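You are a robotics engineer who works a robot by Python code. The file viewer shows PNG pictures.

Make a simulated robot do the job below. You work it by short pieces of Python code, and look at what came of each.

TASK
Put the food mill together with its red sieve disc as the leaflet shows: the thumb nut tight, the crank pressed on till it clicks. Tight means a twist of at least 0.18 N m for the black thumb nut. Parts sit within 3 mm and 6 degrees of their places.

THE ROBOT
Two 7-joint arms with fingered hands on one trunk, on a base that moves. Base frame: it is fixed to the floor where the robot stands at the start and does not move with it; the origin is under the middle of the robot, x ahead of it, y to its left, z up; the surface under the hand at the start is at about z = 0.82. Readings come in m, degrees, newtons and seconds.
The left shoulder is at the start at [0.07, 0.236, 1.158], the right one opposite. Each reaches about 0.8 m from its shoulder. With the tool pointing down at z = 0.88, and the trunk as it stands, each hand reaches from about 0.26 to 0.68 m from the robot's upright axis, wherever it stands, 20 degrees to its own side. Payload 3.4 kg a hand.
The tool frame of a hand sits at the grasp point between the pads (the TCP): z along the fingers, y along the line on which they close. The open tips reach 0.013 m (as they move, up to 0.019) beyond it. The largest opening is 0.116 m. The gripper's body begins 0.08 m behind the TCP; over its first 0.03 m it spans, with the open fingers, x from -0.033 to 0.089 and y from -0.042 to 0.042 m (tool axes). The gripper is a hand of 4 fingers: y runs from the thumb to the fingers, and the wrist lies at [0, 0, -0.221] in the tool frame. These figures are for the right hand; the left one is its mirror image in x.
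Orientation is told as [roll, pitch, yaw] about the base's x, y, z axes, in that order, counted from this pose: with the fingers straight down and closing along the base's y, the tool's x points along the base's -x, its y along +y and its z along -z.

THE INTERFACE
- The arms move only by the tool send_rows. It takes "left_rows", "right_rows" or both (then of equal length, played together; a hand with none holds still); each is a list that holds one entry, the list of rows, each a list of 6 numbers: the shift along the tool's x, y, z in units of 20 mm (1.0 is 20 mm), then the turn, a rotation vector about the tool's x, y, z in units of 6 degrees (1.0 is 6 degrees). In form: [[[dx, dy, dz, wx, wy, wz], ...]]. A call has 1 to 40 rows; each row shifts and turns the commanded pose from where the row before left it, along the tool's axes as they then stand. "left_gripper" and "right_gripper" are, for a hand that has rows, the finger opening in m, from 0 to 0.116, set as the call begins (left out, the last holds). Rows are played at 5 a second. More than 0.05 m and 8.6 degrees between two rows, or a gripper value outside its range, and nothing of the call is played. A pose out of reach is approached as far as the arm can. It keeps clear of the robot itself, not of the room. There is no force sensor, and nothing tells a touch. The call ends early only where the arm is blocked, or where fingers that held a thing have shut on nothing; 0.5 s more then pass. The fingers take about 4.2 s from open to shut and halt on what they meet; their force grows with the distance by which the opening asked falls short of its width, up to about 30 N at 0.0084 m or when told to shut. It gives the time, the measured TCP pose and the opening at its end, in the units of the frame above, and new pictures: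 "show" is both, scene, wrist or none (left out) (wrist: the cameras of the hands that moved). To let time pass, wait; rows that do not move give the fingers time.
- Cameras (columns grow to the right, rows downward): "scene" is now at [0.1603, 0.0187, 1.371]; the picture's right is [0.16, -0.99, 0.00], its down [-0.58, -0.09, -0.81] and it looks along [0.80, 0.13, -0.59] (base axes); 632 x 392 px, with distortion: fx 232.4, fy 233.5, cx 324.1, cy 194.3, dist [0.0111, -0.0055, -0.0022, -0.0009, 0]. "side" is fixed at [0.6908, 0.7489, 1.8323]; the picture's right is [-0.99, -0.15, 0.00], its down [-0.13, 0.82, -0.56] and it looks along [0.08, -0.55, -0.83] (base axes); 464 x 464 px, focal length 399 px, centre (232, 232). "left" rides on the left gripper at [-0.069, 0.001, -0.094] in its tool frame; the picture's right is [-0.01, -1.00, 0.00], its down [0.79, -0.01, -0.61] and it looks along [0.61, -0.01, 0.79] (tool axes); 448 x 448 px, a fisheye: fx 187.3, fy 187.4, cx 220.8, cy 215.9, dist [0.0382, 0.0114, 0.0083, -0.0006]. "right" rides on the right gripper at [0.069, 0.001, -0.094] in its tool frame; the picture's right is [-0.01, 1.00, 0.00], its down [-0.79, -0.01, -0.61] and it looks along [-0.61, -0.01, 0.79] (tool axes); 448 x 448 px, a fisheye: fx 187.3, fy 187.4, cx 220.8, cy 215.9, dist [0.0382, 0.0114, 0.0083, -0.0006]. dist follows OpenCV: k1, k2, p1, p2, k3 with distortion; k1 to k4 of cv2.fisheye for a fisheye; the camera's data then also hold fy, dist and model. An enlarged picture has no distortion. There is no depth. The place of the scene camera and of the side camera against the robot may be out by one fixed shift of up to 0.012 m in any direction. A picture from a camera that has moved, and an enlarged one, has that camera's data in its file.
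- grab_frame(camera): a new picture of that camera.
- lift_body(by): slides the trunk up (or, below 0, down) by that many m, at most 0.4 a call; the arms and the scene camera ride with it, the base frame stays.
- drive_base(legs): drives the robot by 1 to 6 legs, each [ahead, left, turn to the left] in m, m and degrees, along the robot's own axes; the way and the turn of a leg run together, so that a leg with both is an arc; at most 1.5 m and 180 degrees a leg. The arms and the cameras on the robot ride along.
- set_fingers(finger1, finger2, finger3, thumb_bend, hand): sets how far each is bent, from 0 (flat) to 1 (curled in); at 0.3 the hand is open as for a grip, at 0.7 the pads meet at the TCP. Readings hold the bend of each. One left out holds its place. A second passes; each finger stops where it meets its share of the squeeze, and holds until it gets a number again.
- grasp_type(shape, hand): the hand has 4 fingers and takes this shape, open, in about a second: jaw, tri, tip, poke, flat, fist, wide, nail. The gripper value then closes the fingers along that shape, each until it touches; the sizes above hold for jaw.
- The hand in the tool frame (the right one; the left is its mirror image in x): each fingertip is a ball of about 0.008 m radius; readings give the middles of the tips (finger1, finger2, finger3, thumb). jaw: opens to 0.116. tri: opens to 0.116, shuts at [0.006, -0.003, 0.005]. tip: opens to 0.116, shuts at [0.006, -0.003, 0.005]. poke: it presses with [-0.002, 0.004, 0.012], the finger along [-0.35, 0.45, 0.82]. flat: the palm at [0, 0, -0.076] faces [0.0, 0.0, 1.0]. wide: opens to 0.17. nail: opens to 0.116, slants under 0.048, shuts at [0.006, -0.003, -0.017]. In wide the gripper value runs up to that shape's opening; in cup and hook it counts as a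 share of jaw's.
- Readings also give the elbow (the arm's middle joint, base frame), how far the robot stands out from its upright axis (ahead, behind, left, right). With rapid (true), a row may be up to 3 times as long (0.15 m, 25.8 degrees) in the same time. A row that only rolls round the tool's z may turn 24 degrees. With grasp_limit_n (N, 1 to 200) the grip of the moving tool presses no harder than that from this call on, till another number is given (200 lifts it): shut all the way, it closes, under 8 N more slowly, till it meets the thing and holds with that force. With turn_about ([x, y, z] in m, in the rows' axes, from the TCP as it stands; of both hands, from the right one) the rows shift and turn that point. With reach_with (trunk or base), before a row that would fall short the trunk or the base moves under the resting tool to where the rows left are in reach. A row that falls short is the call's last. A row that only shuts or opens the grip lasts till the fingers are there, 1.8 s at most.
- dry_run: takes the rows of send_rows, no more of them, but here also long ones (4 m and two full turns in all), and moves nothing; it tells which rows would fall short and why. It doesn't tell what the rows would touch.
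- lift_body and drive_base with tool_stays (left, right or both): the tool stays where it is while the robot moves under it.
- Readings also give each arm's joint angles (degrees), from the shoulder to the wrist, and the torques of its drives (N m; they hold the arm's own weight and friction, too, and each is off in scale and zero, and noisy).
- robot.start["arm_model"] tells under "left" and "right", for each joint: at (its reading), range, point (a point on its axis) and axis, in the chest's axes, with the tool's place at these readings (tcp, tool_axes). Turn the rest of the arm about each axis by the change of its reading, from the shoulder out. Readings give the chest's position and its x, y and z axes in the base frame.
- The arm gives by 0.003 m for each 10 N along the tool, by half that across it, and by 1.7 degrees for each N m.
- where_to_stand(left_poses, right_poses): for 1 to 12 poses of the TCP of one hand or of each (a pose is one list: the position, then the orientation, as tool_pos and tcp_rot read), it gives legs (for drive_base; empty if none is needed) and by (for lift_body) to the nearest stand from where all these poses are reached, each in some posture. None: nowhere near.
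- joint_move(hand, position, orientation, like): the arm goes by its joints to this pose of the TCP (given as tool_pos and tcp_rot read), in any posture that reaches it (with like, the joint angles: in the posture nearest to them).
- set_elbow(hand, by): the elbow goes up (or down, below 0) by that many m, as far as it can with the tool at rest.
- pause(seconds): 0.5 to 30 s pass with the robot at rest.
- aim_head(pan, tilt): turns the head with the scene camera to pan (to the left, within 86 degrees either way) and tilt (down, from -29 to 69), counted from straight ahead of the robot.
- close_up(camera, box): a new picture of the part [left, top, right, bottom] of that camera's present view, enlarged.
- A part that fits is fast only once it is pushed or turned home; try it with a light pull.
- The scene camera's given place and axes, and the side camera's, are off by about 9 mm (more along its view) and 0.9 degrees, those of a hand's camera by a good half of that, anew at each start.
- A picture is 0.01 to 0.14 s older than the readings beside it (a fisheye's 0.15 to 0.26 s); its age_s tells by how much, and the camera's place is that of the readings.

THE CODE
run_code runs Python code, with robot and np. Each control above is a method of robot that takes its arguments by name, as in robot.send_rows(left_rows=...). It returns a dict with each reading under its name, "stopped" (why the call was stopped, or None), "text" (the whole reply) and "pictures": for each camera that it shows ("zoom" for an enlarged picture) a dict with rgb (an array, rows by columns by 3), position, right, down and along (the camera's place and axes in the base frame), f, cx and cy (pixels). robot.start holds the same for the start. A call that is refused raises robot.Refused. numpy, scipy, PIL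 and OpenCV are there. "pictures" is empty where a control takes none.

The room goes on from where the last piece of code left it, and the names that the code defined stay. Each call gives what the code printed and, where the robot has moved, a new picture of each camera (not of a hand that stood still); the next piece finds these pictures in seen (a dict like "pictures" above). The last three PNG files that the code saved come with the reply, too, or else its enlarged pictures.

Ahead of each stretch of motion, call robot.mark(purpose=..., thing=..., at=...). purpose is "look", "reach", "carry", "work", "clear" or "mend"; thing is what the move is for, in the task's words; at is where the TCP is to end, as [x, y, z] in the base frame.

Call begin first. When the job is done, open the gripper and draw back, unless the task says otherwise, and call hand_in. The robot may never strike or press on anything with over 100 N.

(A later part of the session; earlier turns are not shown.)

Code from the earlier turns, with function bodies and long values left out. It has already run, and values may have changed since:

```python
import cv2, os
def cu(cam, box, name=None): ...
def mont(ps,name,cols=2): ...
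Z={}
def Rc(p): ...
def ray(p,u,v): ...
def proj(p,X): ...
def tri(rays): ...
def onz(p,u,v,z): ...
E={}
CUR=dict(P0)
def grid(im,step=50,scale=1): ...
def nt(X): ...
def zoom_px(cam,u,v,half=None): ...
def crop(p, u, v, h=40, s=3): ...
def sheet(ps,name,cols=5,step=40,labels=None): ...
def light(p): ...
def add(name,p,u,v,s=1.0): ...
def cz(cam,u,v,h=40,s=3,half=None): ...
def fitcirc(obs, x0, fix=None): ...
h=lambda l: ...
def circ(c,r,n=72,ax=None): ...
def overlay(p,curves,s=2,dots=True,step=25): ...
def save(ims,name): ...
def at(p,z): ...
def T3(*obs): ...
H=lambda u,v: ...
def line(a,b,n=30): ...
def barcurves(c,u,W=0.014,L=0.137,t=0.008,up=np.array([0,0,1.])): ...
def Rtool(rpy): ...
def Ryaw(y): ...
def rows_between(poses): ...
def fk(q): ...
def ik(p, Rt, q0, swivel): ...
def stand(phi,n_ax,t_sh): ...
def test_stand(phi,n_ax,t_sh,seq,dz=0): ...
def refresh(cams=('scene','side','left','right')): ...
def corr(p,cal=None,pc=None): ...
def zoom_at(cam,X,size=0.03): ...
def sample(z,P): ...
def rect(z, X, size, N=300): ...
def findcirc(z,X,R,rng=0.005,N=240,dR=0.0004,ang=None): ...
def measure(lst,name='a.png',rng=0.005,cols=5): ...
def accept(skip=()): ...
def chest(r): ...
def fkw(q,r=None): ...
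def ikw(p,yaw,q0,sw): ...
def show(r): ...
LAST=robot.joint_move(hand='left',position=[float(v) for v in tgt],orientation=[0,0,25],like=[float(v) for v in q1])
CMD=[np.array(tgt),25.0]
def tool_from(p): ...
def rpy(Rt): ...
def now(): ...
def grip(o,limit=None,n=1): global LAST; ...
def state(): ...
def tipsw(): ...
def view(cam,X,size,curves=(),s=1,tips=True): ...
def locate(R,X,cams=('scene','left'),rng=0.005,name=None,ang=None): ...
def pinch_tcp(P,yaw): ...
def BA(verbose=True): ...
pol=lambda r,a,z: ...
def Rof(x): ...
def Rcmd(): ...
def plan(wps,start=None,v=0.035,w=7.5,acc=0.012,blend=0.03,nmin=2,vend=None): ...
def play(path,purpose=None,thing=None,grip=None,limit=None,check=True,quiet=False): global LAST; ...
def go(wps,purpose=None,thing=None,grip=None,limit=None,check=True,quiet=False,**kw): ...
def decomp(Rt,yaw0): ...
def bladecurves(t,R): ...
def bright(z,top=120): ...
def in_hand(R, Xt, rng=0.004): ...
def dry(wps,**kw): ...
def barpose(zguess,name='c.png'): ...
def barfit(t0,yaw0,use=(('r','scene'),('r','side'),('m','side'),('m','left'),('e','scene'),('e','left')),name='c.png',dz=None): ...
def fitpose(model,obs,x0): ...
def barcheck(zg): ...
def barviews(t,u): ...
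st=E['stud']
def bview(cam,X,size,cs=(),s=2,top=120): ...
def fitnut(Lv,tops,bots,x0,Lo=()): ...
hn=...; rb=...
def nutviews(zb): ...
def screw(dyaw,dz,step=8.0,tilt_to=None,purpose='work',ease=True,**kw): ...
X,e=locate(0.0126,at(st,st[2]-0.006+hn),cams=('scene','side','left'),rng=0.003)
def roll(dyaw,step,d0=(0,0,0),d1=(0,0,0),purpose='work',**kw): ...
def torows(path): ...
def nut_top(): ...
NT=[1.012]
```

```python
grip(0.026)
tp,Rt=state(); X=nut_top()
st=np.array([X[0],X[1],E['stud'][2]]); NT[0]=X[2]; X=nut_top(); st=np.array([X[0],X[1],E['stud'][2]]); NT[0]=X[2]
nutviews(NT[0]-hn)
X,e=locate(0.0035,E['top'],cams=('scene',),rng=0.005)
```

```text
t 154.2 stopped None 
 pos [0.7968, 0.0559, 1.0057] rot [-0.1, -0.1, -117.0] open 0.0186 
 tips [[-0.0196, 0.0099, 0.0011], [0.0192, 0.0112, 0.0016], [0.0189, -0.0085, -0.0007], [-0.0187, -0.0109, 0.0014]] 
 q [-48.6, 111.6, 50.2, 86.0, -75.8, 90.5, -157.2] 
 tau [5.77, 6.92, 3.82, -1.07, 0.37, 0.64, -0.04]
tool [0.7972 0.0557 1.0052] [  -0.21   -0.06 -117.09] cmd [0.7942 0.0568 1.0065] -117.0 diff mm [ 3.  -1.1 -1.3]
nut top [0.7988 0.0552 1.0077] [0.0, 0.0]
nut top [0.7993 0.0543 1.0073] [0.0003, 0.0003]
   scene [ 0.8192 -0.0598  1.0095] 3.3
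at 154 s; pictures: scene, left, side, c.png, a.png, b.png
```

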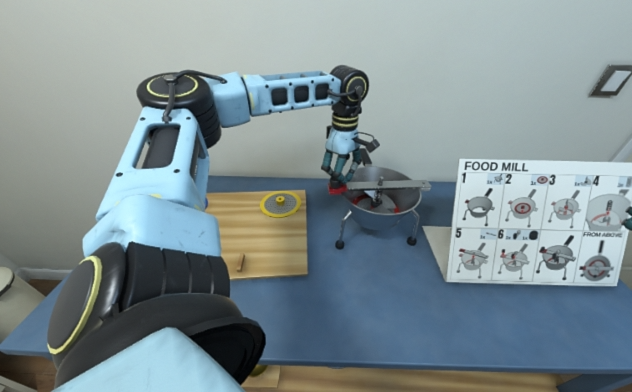

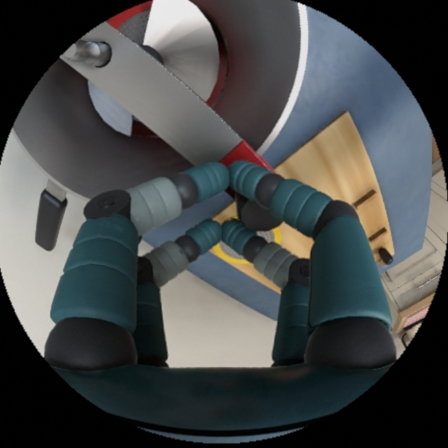

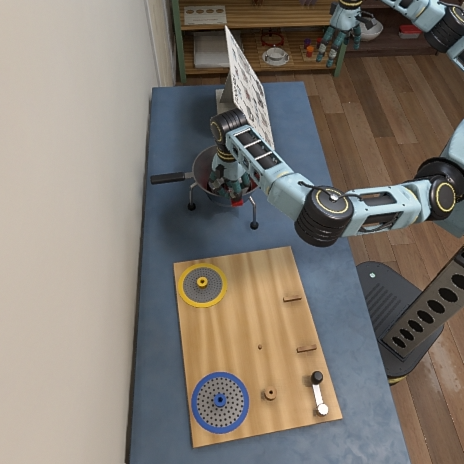

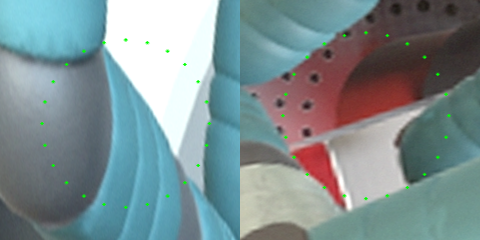

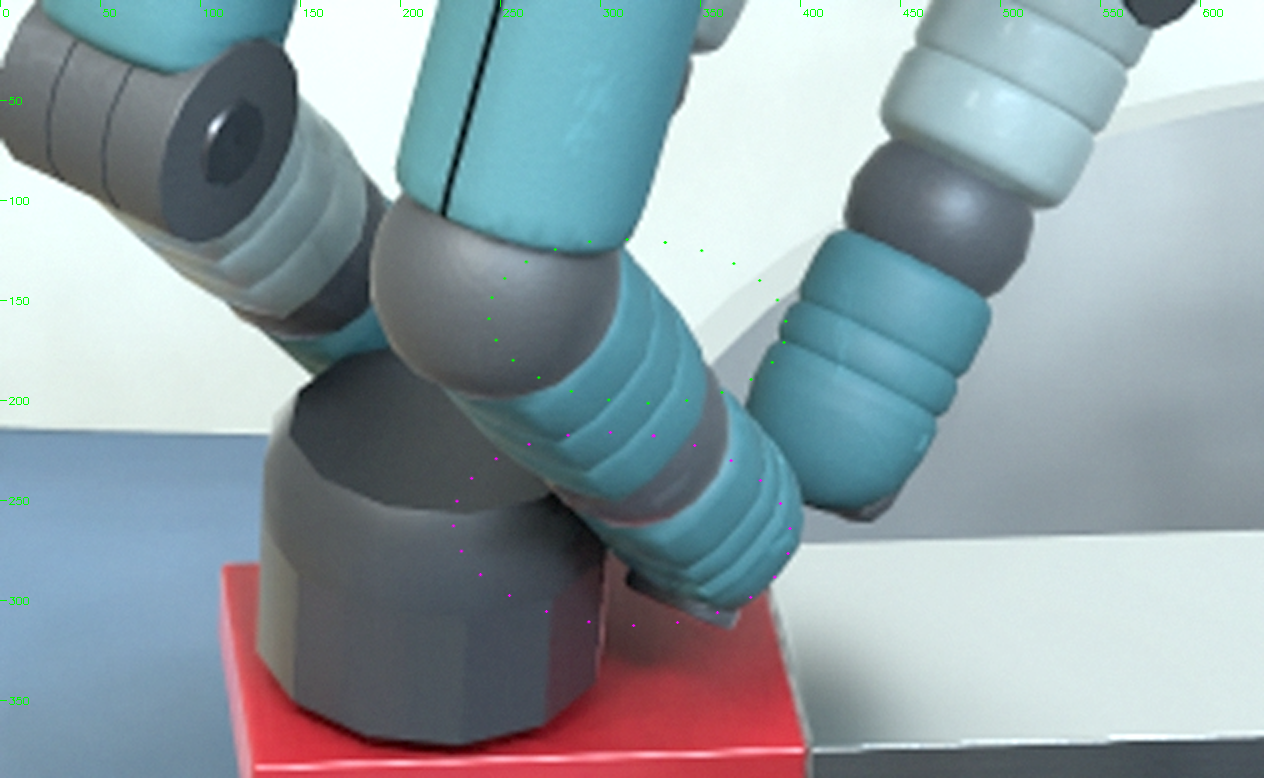

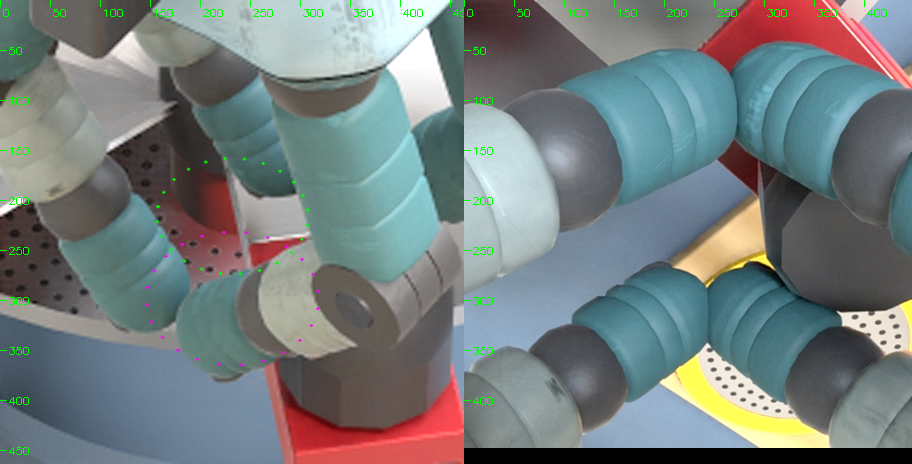

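```python
tp,Rt=state(); print(LAST['text'])
st=E['stud'].copy()
save(bview('scene',[0.78,0.07,1.01],0.035,(),2,top=170),'a.png'); vs=Z['v_scene']
save(bview('side',[0.78,0.07,1.01],0.035,(),2,top=170),'b.png'); vd=Z['v_side']
save([view('scene',[0.81,-0.04,0.92],0.12,(),1,tips=False),CUR['left']['rgb']],'c.png')
```

```text
tool [0.7972 0.0557 1.0052] [  -0.21   -0.06 -117.09] cmd [0.7942 0.0568 1.0065] -117.0 diff mm [ 3.  -1.1 -1.3]
t: 154.2
left_tool_pos: [0.7968, 0.0559, 1.0057]
left_tcp_rot: [-0.1, -0.1, -117.0]
left_opening: 0.0186
left_shape: jaw
left_bend: [0.7, 0.69, 0.71, 0.65]
left_fingertips: [[-0.0196, 0.0099, 0.0011], [0.0192, 0.0112, 0.0016], [0.0189, -0.0085, -0.0007], [-0.0187, -0.0109, 0.0014]]
left_joint angles: [-48.6, 111.6, 50.2, 86.0, -75.8, 90.5, -157.2]
left_joint torques: [5.77, 6.92, 3.82, -1.07, 0.37, 0.64, -0.04]
left_elbow: [0.5744, 0.2704, 1.2192]
right_tool_pos: [0.5422, -0.3964, 1.16]
right_tcp_rot: [-0.1, 0.3, -37.2]
right_opening: 0.1159
right_shape: jaw
right_bend: [0.3, 0.3, 0.3, 0.3]
right_fingertips: [[0.0193, 0.0662, 0.006], [-0.0194, 0.0658, 0.005], [-0.0187, -0.0661, 0.0051], [0.0198, -0.0662, 0.0042]]
right_joint angles: [109.3, 6.2, -75.2, 46.3, -87.1, 115.3, 133.3]
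right_joint torques: [13.25, 1.83, 4.66, 0.51, -0.04, 0.0, 0.0]
right_elbow: [0.2619, -0.398, 1.2532]
left joints allow a turn about the tool's z of: [10.0, -330.0]
trunk travel left (down, up): [-0.661, 0.279]
robot x, y, heading: [0.146, -0.0094, -37.4]
stands out: [0.601, 0.263, 0.549, 0.31]
chest position: [0.1507, -0.0101, 1.1538]
chest axes: [[0.7972, -0.6038, -0.0036], [0.6038, 0.7972, -0.0011], [0.0036, -0.0013, 1.0]]
head pan, tilt: [52.1, 38.0]
at 154 s; pictures: a.png, b.png, c.png
```

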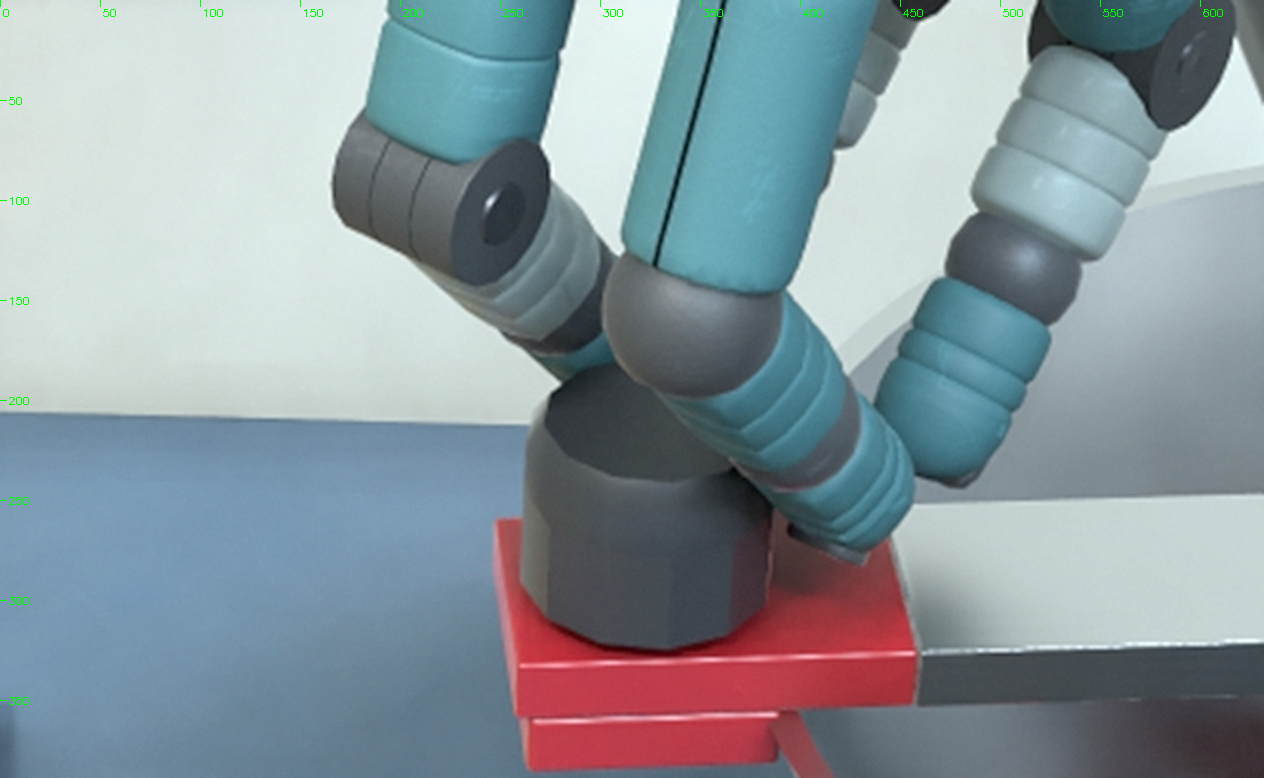

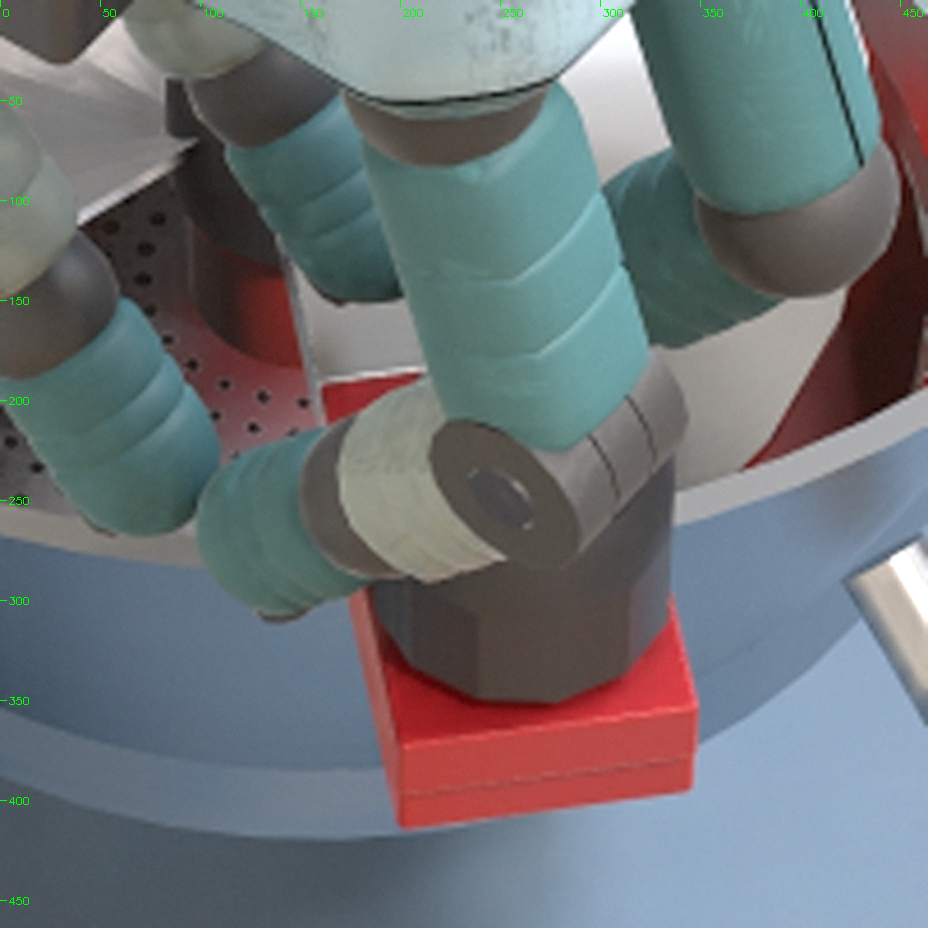

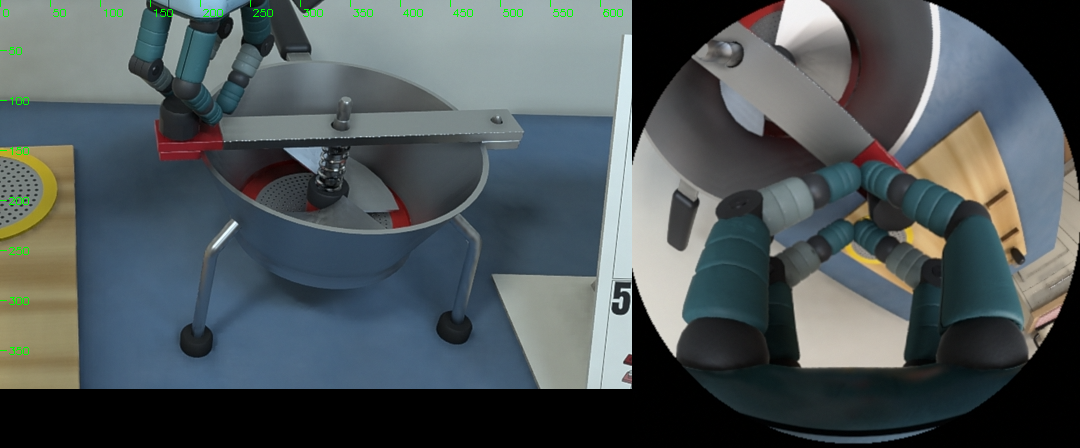

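```python
c=CMD[0]+0.008*Rcmd()[:,1]
try:
    go([[c[0],c[1],1.036]],'mend','thumb nut',grip=0.0,limit=10,v=0.008,acc=0.003,vend=0.006)
except RuntimeError as ex: print(ex)
tp,Rt=state()
X0=T3((vs,H(650,420)),(vd,H(528,500)))[0]; print(X0)
st=np.array([X0[0],X0[1],E['stud'][2]]); NT[0]=1.0105
X,e=locate(0.0125,np.array(at(onz(corr(vs),*H(650,420),1.0105),1.0105)),cams=('scene','side'),rng=0.005,name='c.png'); print(X,e)
save(bview('scene',[0.78,0.07,1.01],0.035,[circ(X,0.0128,24)],2,top=170),'a.png')
save([view('scene',[0.81,-0.04,0.96],0.09,(),2,tips=False)],'b.png'); vb=Z['v_scene']
```

```text
rows 6
t 155.5 stopped stopped in row 5 (left hand): the held thing left the tool; the commanded pose is now the measured one 
 pos [0.8021, 0.0543, 1.0283] rot [-0.2, -0.1, -117.0] open 0.0 
 tips [[-0.0191, 0.007, 0.005], [0.0186, 0.007, 0.0052], [0.0192, -0.0067, 0.0045], [-0.0193, -0.0071, 0.0046]] 
 q [-47.4, 113.9, 50.7, 82.8, -74.2, 92.8, -158.4] 
 tau [7.94, 8.51, 5.18, -1.86, 0.14, -0.1, -0.02]
 cmd [0.8013 0.0532 1.036 ] -117.0 [0. 0.]
stopped in row 5 (left hand): the held thing left the tool; the commanded pose is now the measured one
tool [0.8014 0.0551 1.0257] [  -0.28   -0.04 -117.07] cmd [0.8013 0.0532 1.036 ] -117.0 diff mm [  0.    1.9 -10.3]
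[0.7749 0.0686 1.0074]
   scene [0.7739 0.0664 1.0105] 12.7
   side [0.7742 0.0668 1.0105] 12.8
[0.7743 0.0665 1.0102] [0.0, 0.0]
at 156 s; pictures: scene, left, side, c.png, a.png, b.png
```

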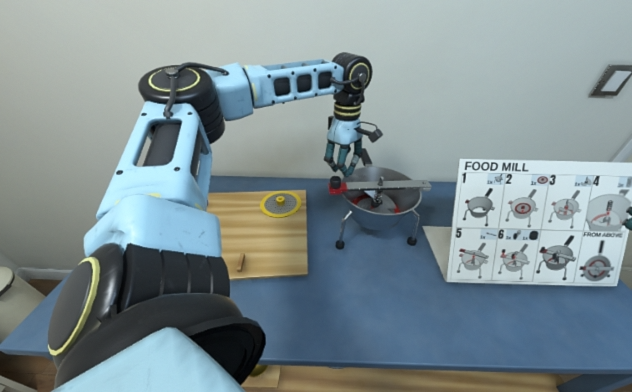

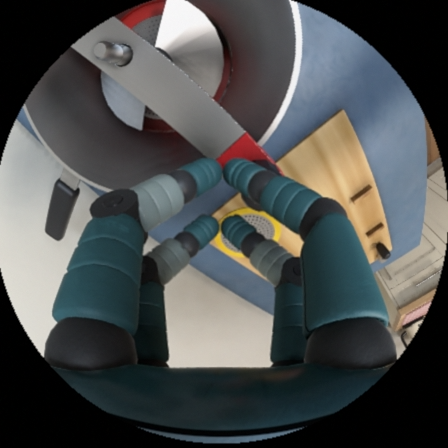

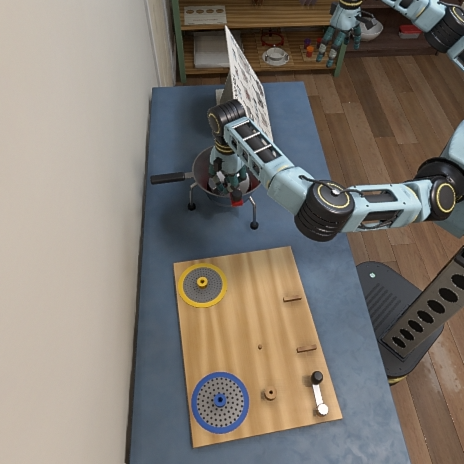

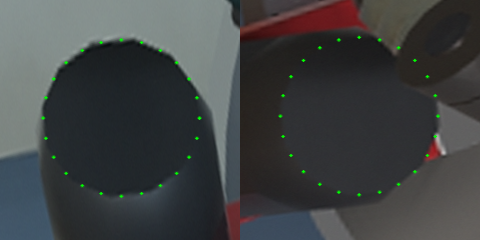

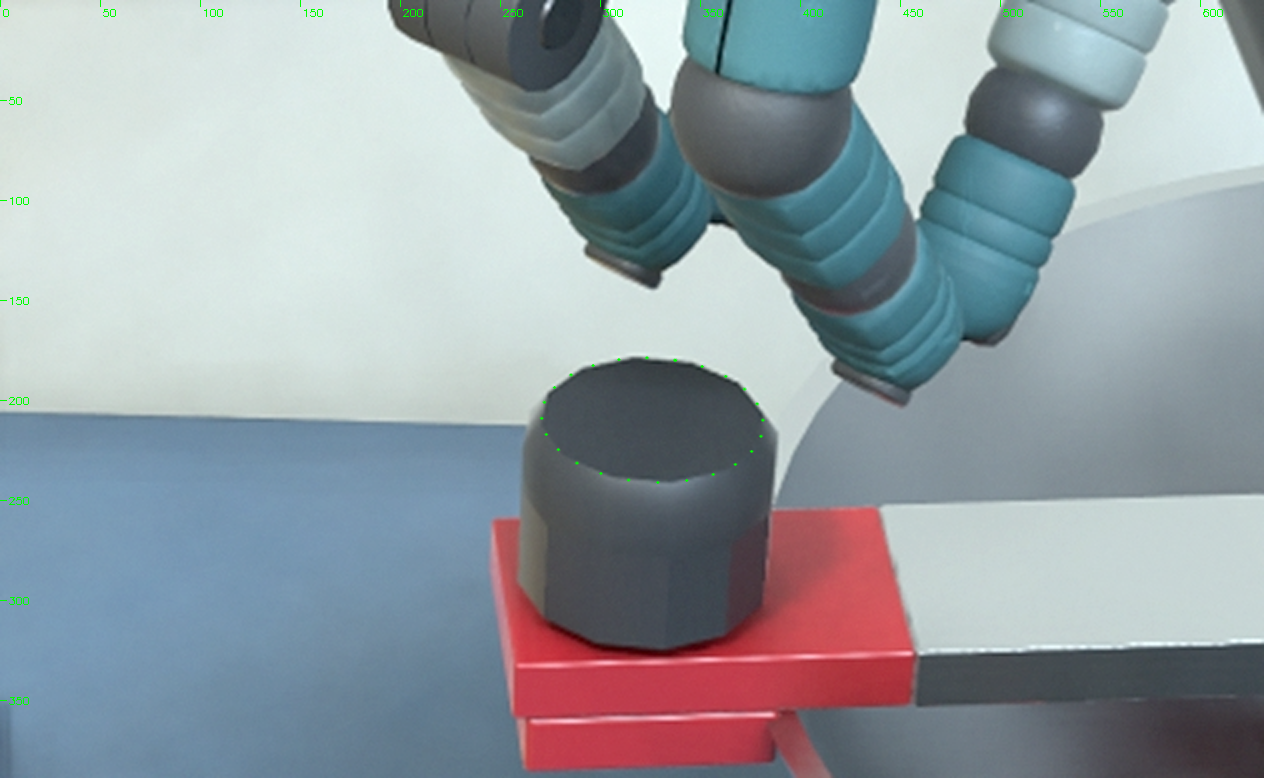

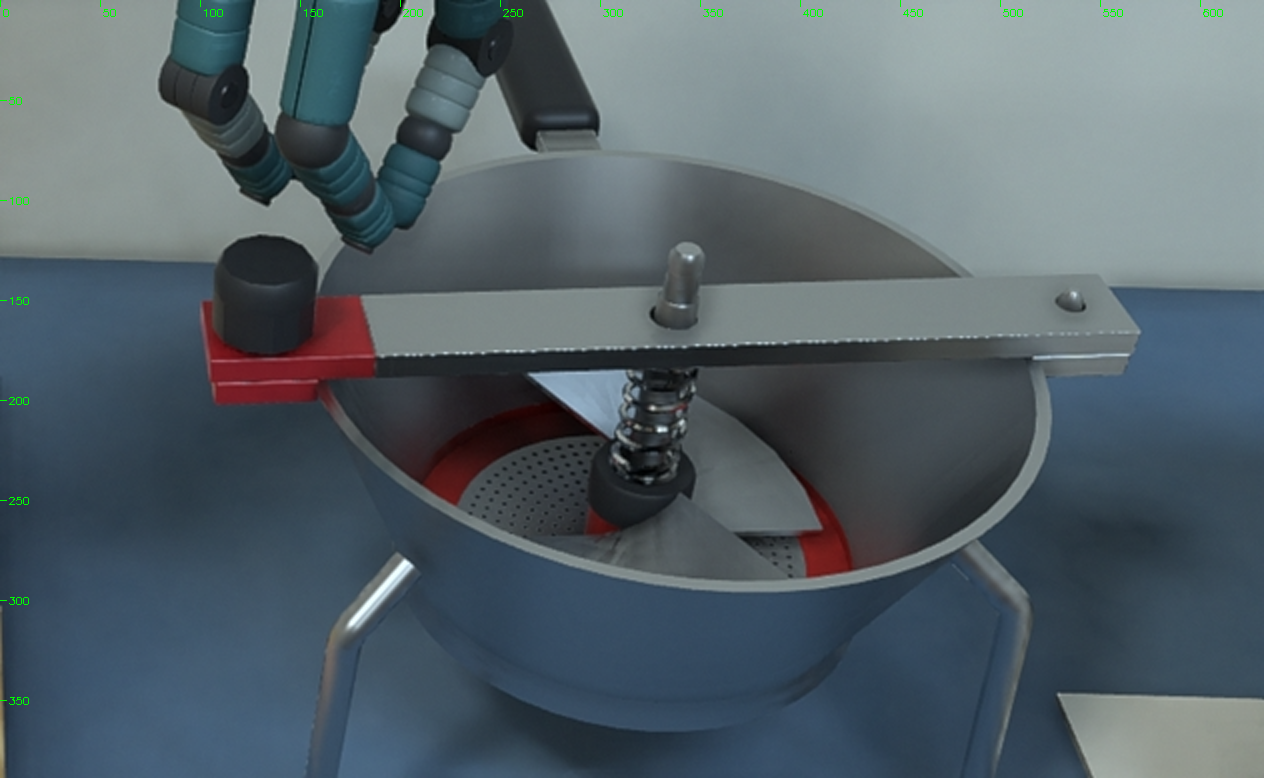

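```python
CMD[0]=np.array([0.8015,0.0546,1.028]); st=np.array([X[0],X[1],E['stud'][2]]); NT[0]=X[2]
p1=plan([[0.797,0.0565,1.034,-108],[st[0]-0.0005,st[1]-0.0005,1.033,-80]],v=0.012,w=8,acc=0.008,blend=0.003)
p2=np.array([np.r_[p1[-1][:3],y,0,0] for y in np.linspace(-80,181,13)[1:]])
p3=np.array([np.r_[p1[-1][:2],z,y,0,0] for z,y in ((1.028,189),(1.018,197),(1.009,203),(1.0065,205))])
play(np.vstack([p1,p2,p3]),'mend','thumb nut',grip=0.034,limit=200)
tp,Rt=state()
print(in_hand(0.0126,[0,0,tp[2]-NT[0]]))
cs=[circ(at(st,NT[0]),0.0128,24)]
save(view('scene',at(st,1.005),0.03,cs,2),'a.png'); save([view('side',at(st,1.005),0.035,cs,1),view('left',at(st,1.005),0.028,cs,1)],'b.png')
```

```text
rows 23
t 160.7 stopped None 
 pos [0.7733, 0.0662, 1.0063] rot [-0.3, -0.3, -154.9] open 0.0338 
 tips [[-0.0194, 0.0253, 0.0055], [0.019, 0.0254, 0.004], [0.019, -0.0251, 0.0046], [-0.0184, -0.0244, 0.0032]] 
 q [-32.4, 111.5, 32.0, 93.2, -71.9, 87.1, 166.4] 
 tau [6.46, 10.81, 5.07, -2.24, 0.14, -0.18, 0.01]
 cmd [0.7738 0.066  1.0065] 205.0 [0. 0.]
tool [0.7723 0.0665 1.004 ] [  -0.32   -0.45 -154.99] cmd [0.7738 0.066  1.0065] 205.0 diff mm [-1.5  0.5 -2.5]
(array([ 0.001 ,  0.0007, -0.0063]), np.float64(0.0123))
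at 161 s; pictures: scene, left, side, a.png, b.png
```

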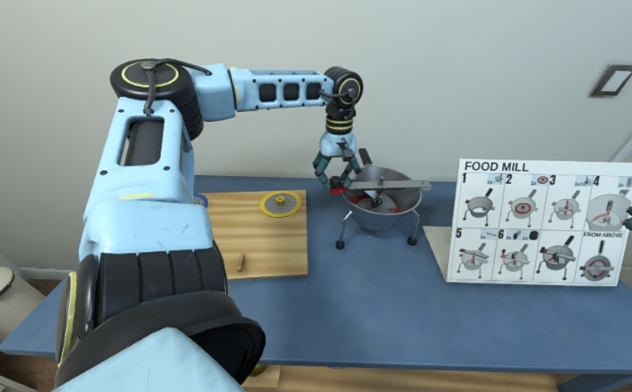

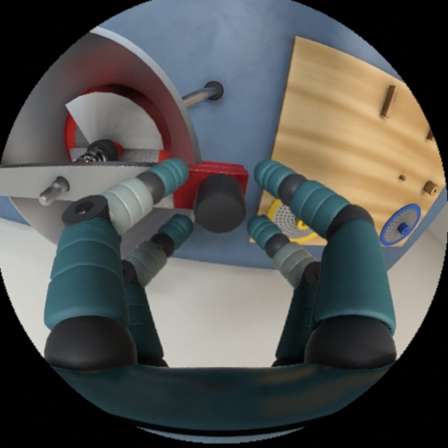

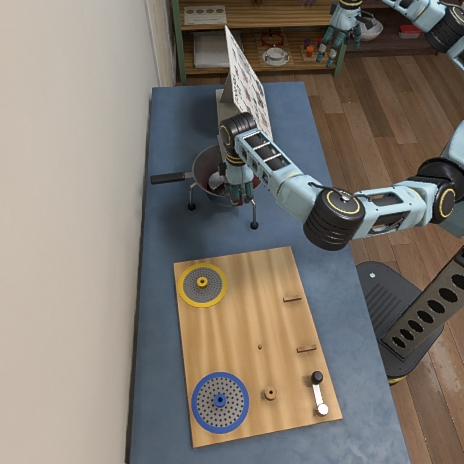

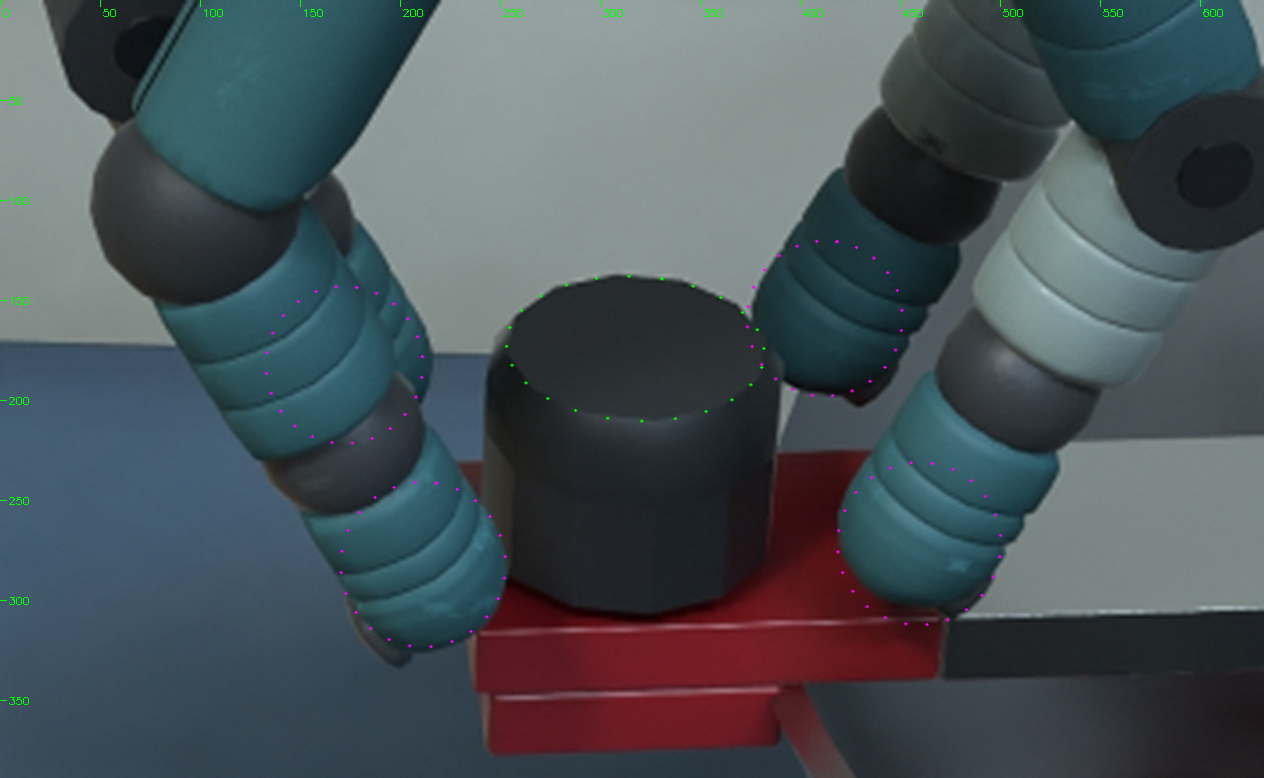

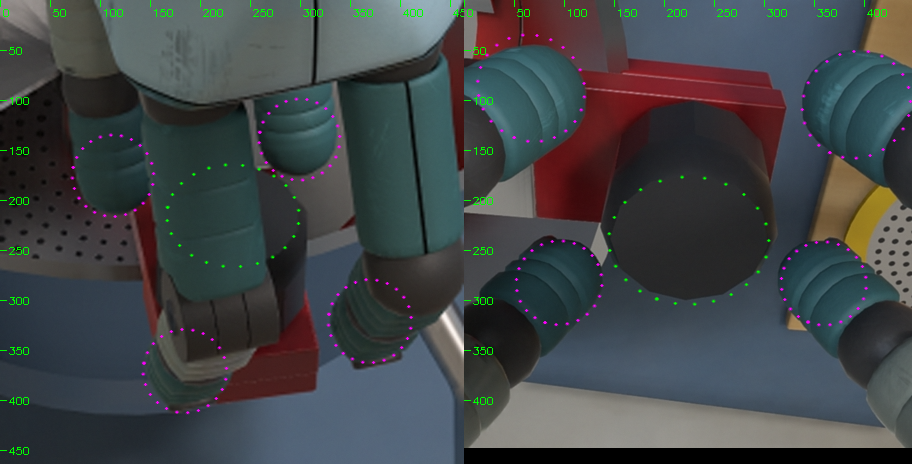

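```python
def fingers(**kw):
    global LAST
    LAST=robot.set_fingers(hand='left',**kw); show(LAST); print(' bend',LAST['left_bend']); return LAST
c=CMD[0]+[0.0013,-0.0001,0]
go([[*c]],'work','thumb nut',grip=0.018,nmin=3,quiet=True)
fingers(finger1=0.70,finger2=0.70,finger3=0.70,thumb_bend=0.70)
tp,Rt=state()
save(view('scene',at(st,1.005),0.03,cs,2),'a.png'); save([view('side',at(st,1.005),0.035,cs,1),bview('left',at(st,1.008),0.022,cs,1)],'b.png')
```

```text
t 163.7 stopped None 
 pos [0.7731, 0.0659, 1.0062] rot [-0.3, -0.3, -154.9] open 0.0018 
 tips [[-0.0195, 0.009, 0.0062], [0.0183, 0.008, 0.0063], [0.0189, -0.0089, 0.0065], [-0.0188, -0.0084, 0.0043]] 
 q [-32.5, 111.8, 32.0, 92.8, -71.7, 87.0, 166.3] 
 tau [7.0, 10.16, 5.55, -1.36, 0.57, -0.31, 0.01]
 bend [0.69, 0.7, 0.69, 0.69]
tool [0.7746 0.0663 1.0054] [  -0.29   -0.33 -154.97] cmd [0.7751 0.0659 1.0065] 205.0 diff mm [-0.5  0.4 -1.1]
at 164 s; pictures: scene, left, side, a.png, b.png
```

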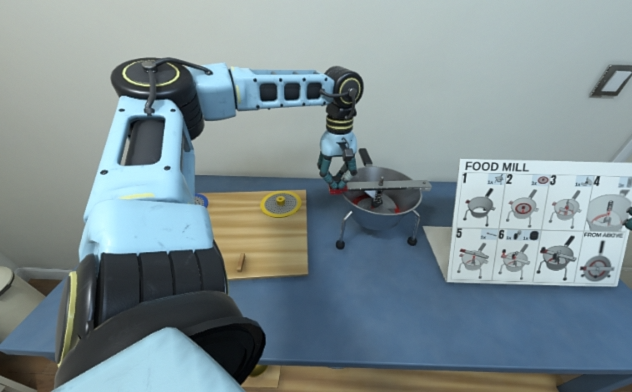

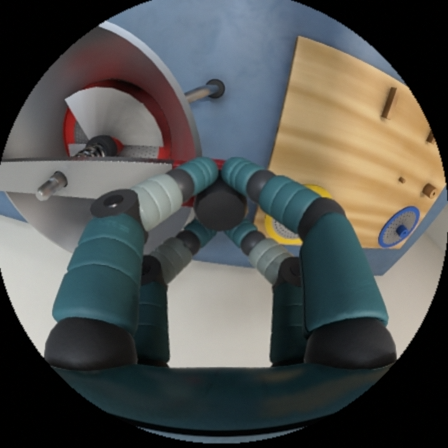

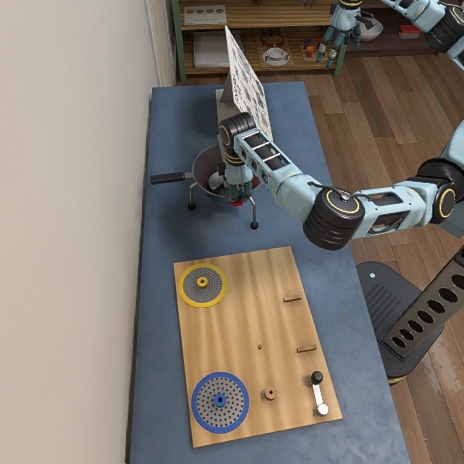

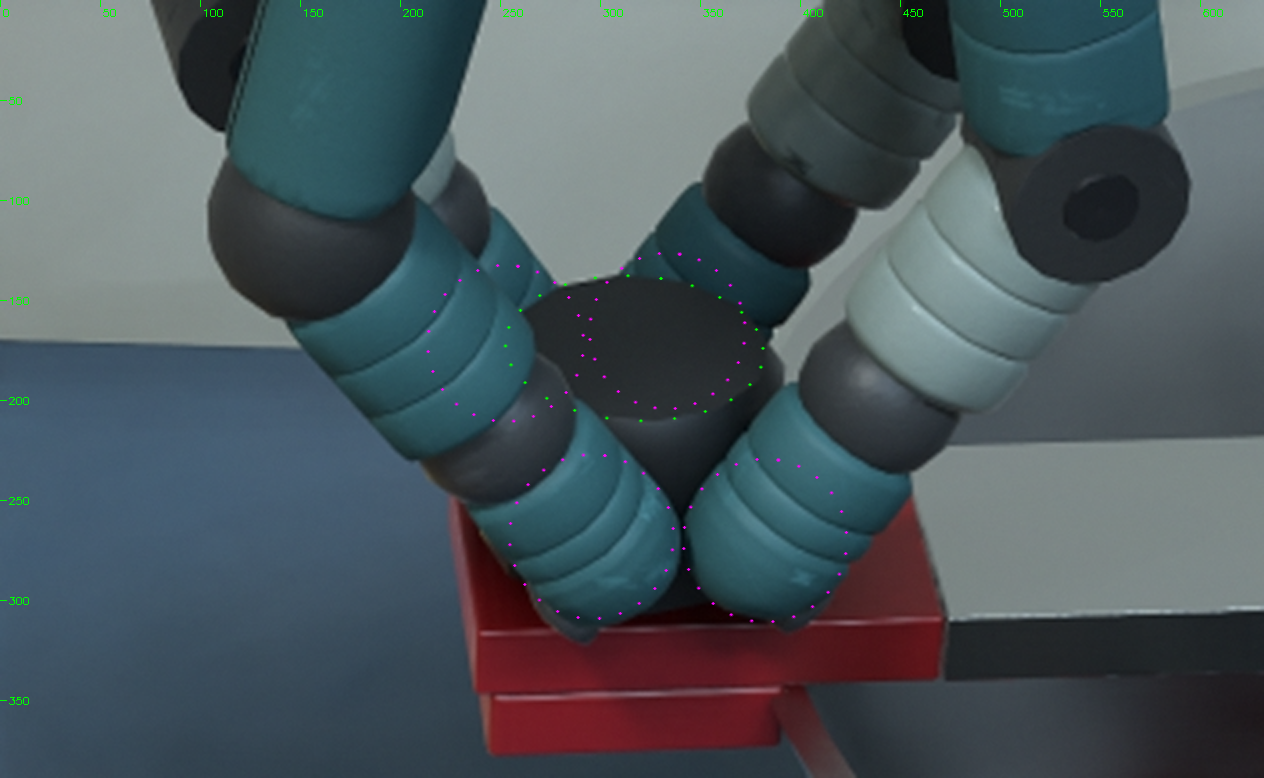

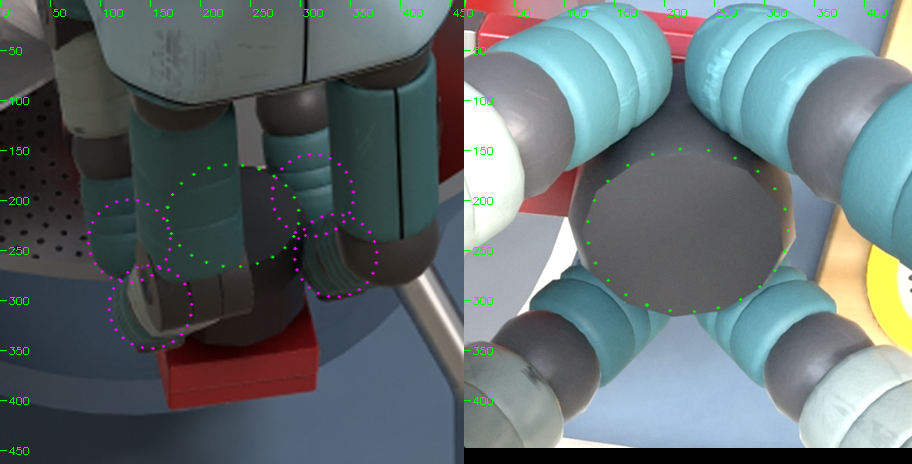

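```python
roll(-322,14,d0=(0,0,-0.0006),d1=(0,0,-0.0004))
NT[0]-=0.0016
tp,Rt=state(); cs=[circ(at(st,NT[0]),0.0128,24),circ(at(st,NT[0]-hn),rb,24)]
save(bview('scene',at(st,1.0),0.022,cs,2,top=170),'a.png'); save([view('side',at(st,1.005),0.035,cs,1),bview('left',at(st,1.008),0.022,cs,1)],'b.png')
```

```text
rows 24
t 169.2 stopped None 
 pos [0.7733, 0.0657, 1.006] rot [-0.3, -0.1, -117.2] open 0.0017 
 tips [[-0.0193, 0.0079, 0.0041], [0.019, 0.0105, 0.005], [0.0183, -0.0078, 0.0064], [-0.018, -0.0087, 0.006]] 
 q [-42.2, 107.7, 45.7, 92.9, -77.0, 91.4, -154.6] 
 tau [6.34, 8.57, 4.85, -0.79, 0.73, -0.23, -0.01]
 cmd [0.7751 0.0659 1.0055] -117.0 [0. 0.]
tool [0.7736 0.0665 1.006 ] [  -0.22   -0.   -117.26] cmd [0.7751 0.0659 1.0055] -117.0 diff mm [-1.5  0.6  0.5]
at 169 s; pictures: scene, left, side, a.png, b.png
```

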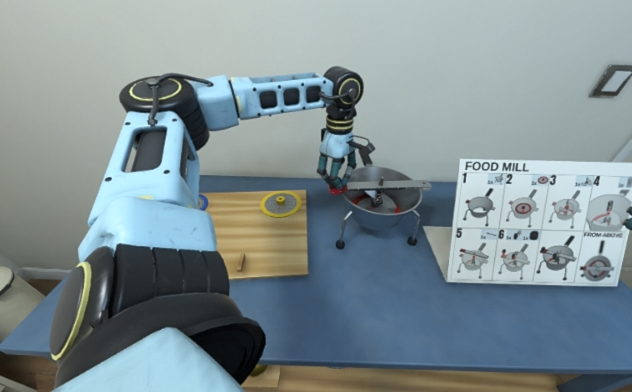

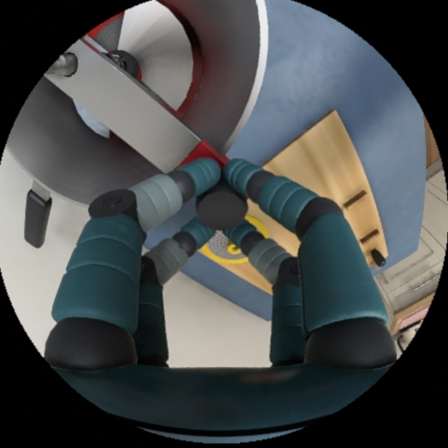

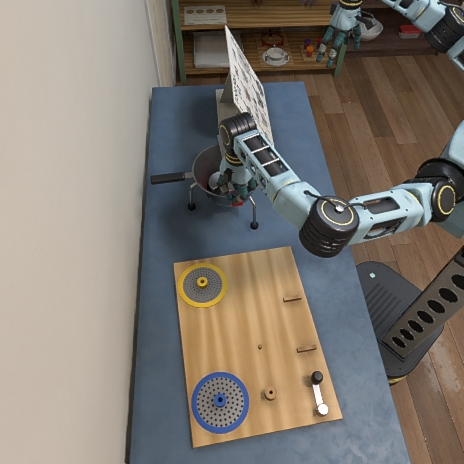

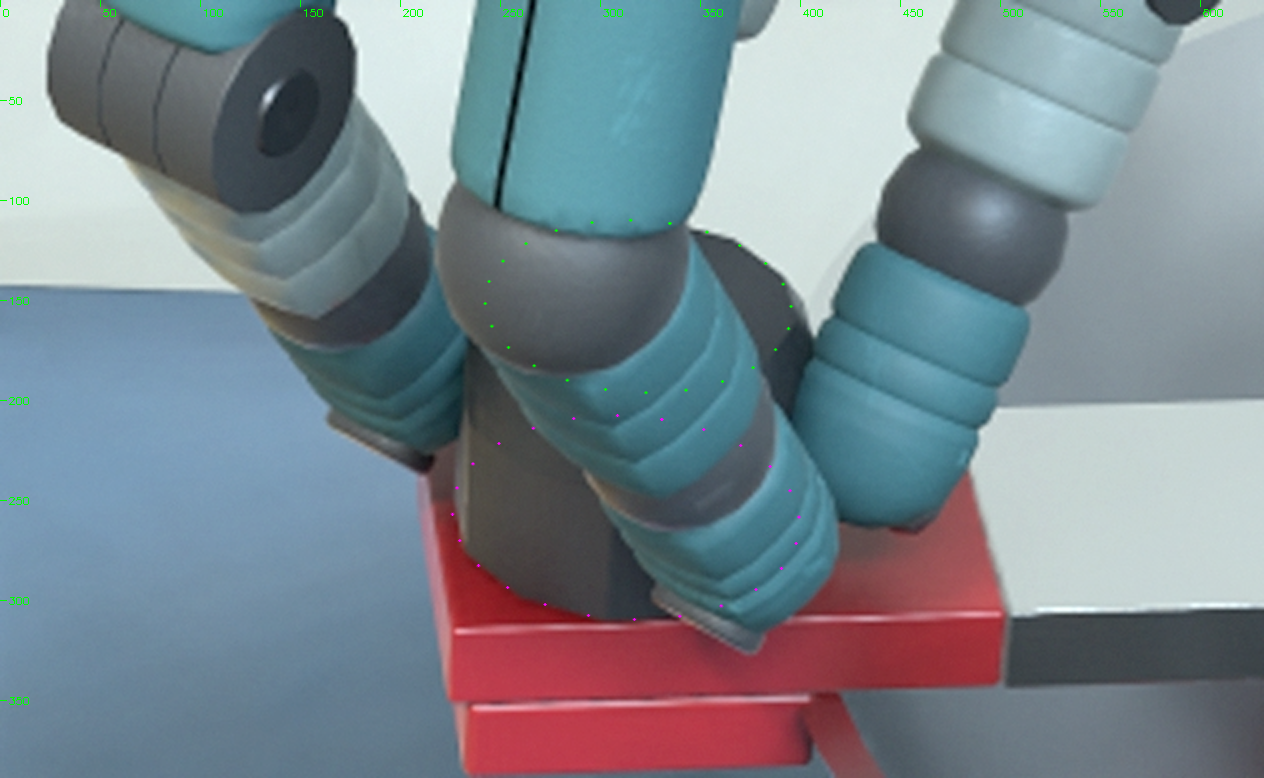

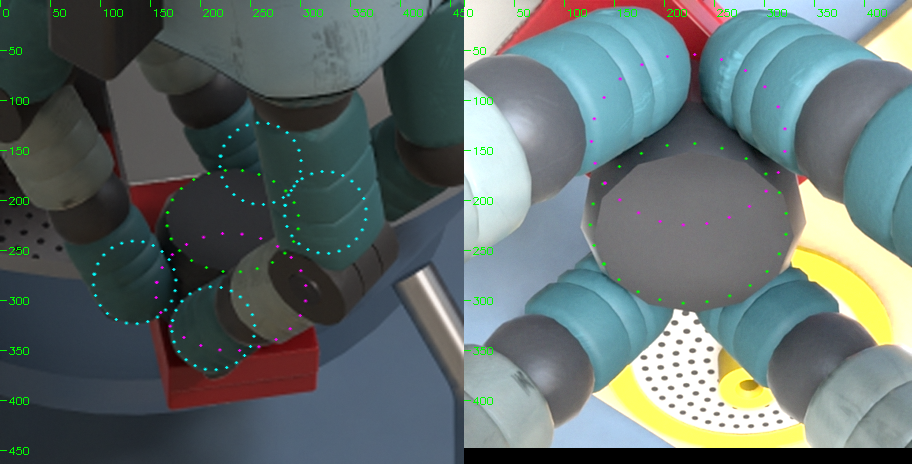

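```python
fingers(finger1=0.60,finger3=0.60)
fingers(finger2=0.60,thumb_bend=0.60)
tp,Rt=state(); X=nut_top()
cs=[circ(at(st,NT[0]),0.0128,24),circ(at(st,NT[0]-hn),rb,24),circ(at(st,0.9857),rb,24)]
save(bview('scene',at(st,1.0),0.022,cs,2,top=170),'a.png'); save([bview('side',at(st,1.0),0.022,cs,1),bview('left',at(st,1.0),0.022,cs,1)],'b.png')
```

```text
t 170.6 stopped None 
 pos [0.7747, 0.0663, 1.0065] rot [-0.3, 0.0, -117.0] open 0.0154 
 tips [[-0.0198, 0.0223, 0.0037], [0.0193, 0.0101, 0.0039], [0.0189, -0.0211, 0.0064], [-0.0189, -0.0074, 0.0053]] 
 q [-42.2, 107.6, 45.6, 92.9, -77.0, 91.4, -154.5] 
 tau [6.32, 10.07, 5.17, -1.4, 0.39, -0.25, 0.03]
 bend [0.6, 0.69, 0.6, 0.7]
t 171.7 stopped None 
 pos [0.7746, 0.0659, 1.0066] rot [-0.2, 0.0, -117.0] open 0.0308 
 tips [[-0.0182, 0.022, 0.0048], [0.019, 0.0228, 0.0047], [0.0189, -0.0215, 0.0047], [-0.0191, -0.0223, 0.0043]] 
 q [-42.2, 107.6, 45.6, 93.0, -77.0, 91.4, -154.4] 
 tau [6.69, 8.89, 5.09, -1.53, 0.07, -0.15, 0.0]
 bend [0.6, 0.6, 0.6, 0.6]
tool [0.7735 0.0661 1.0056] [  -0.2     0.04 -117.09] cmd [0.7751 0.0659 1.0055] -117.0 diff mm [-1.6  0.2  0.1]
nut top [0.7745 0.0662 1.0085] [0.0001, 0.0001]
at 172 s; pictures: scene, left, side, c.png, a.png, b.png
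```

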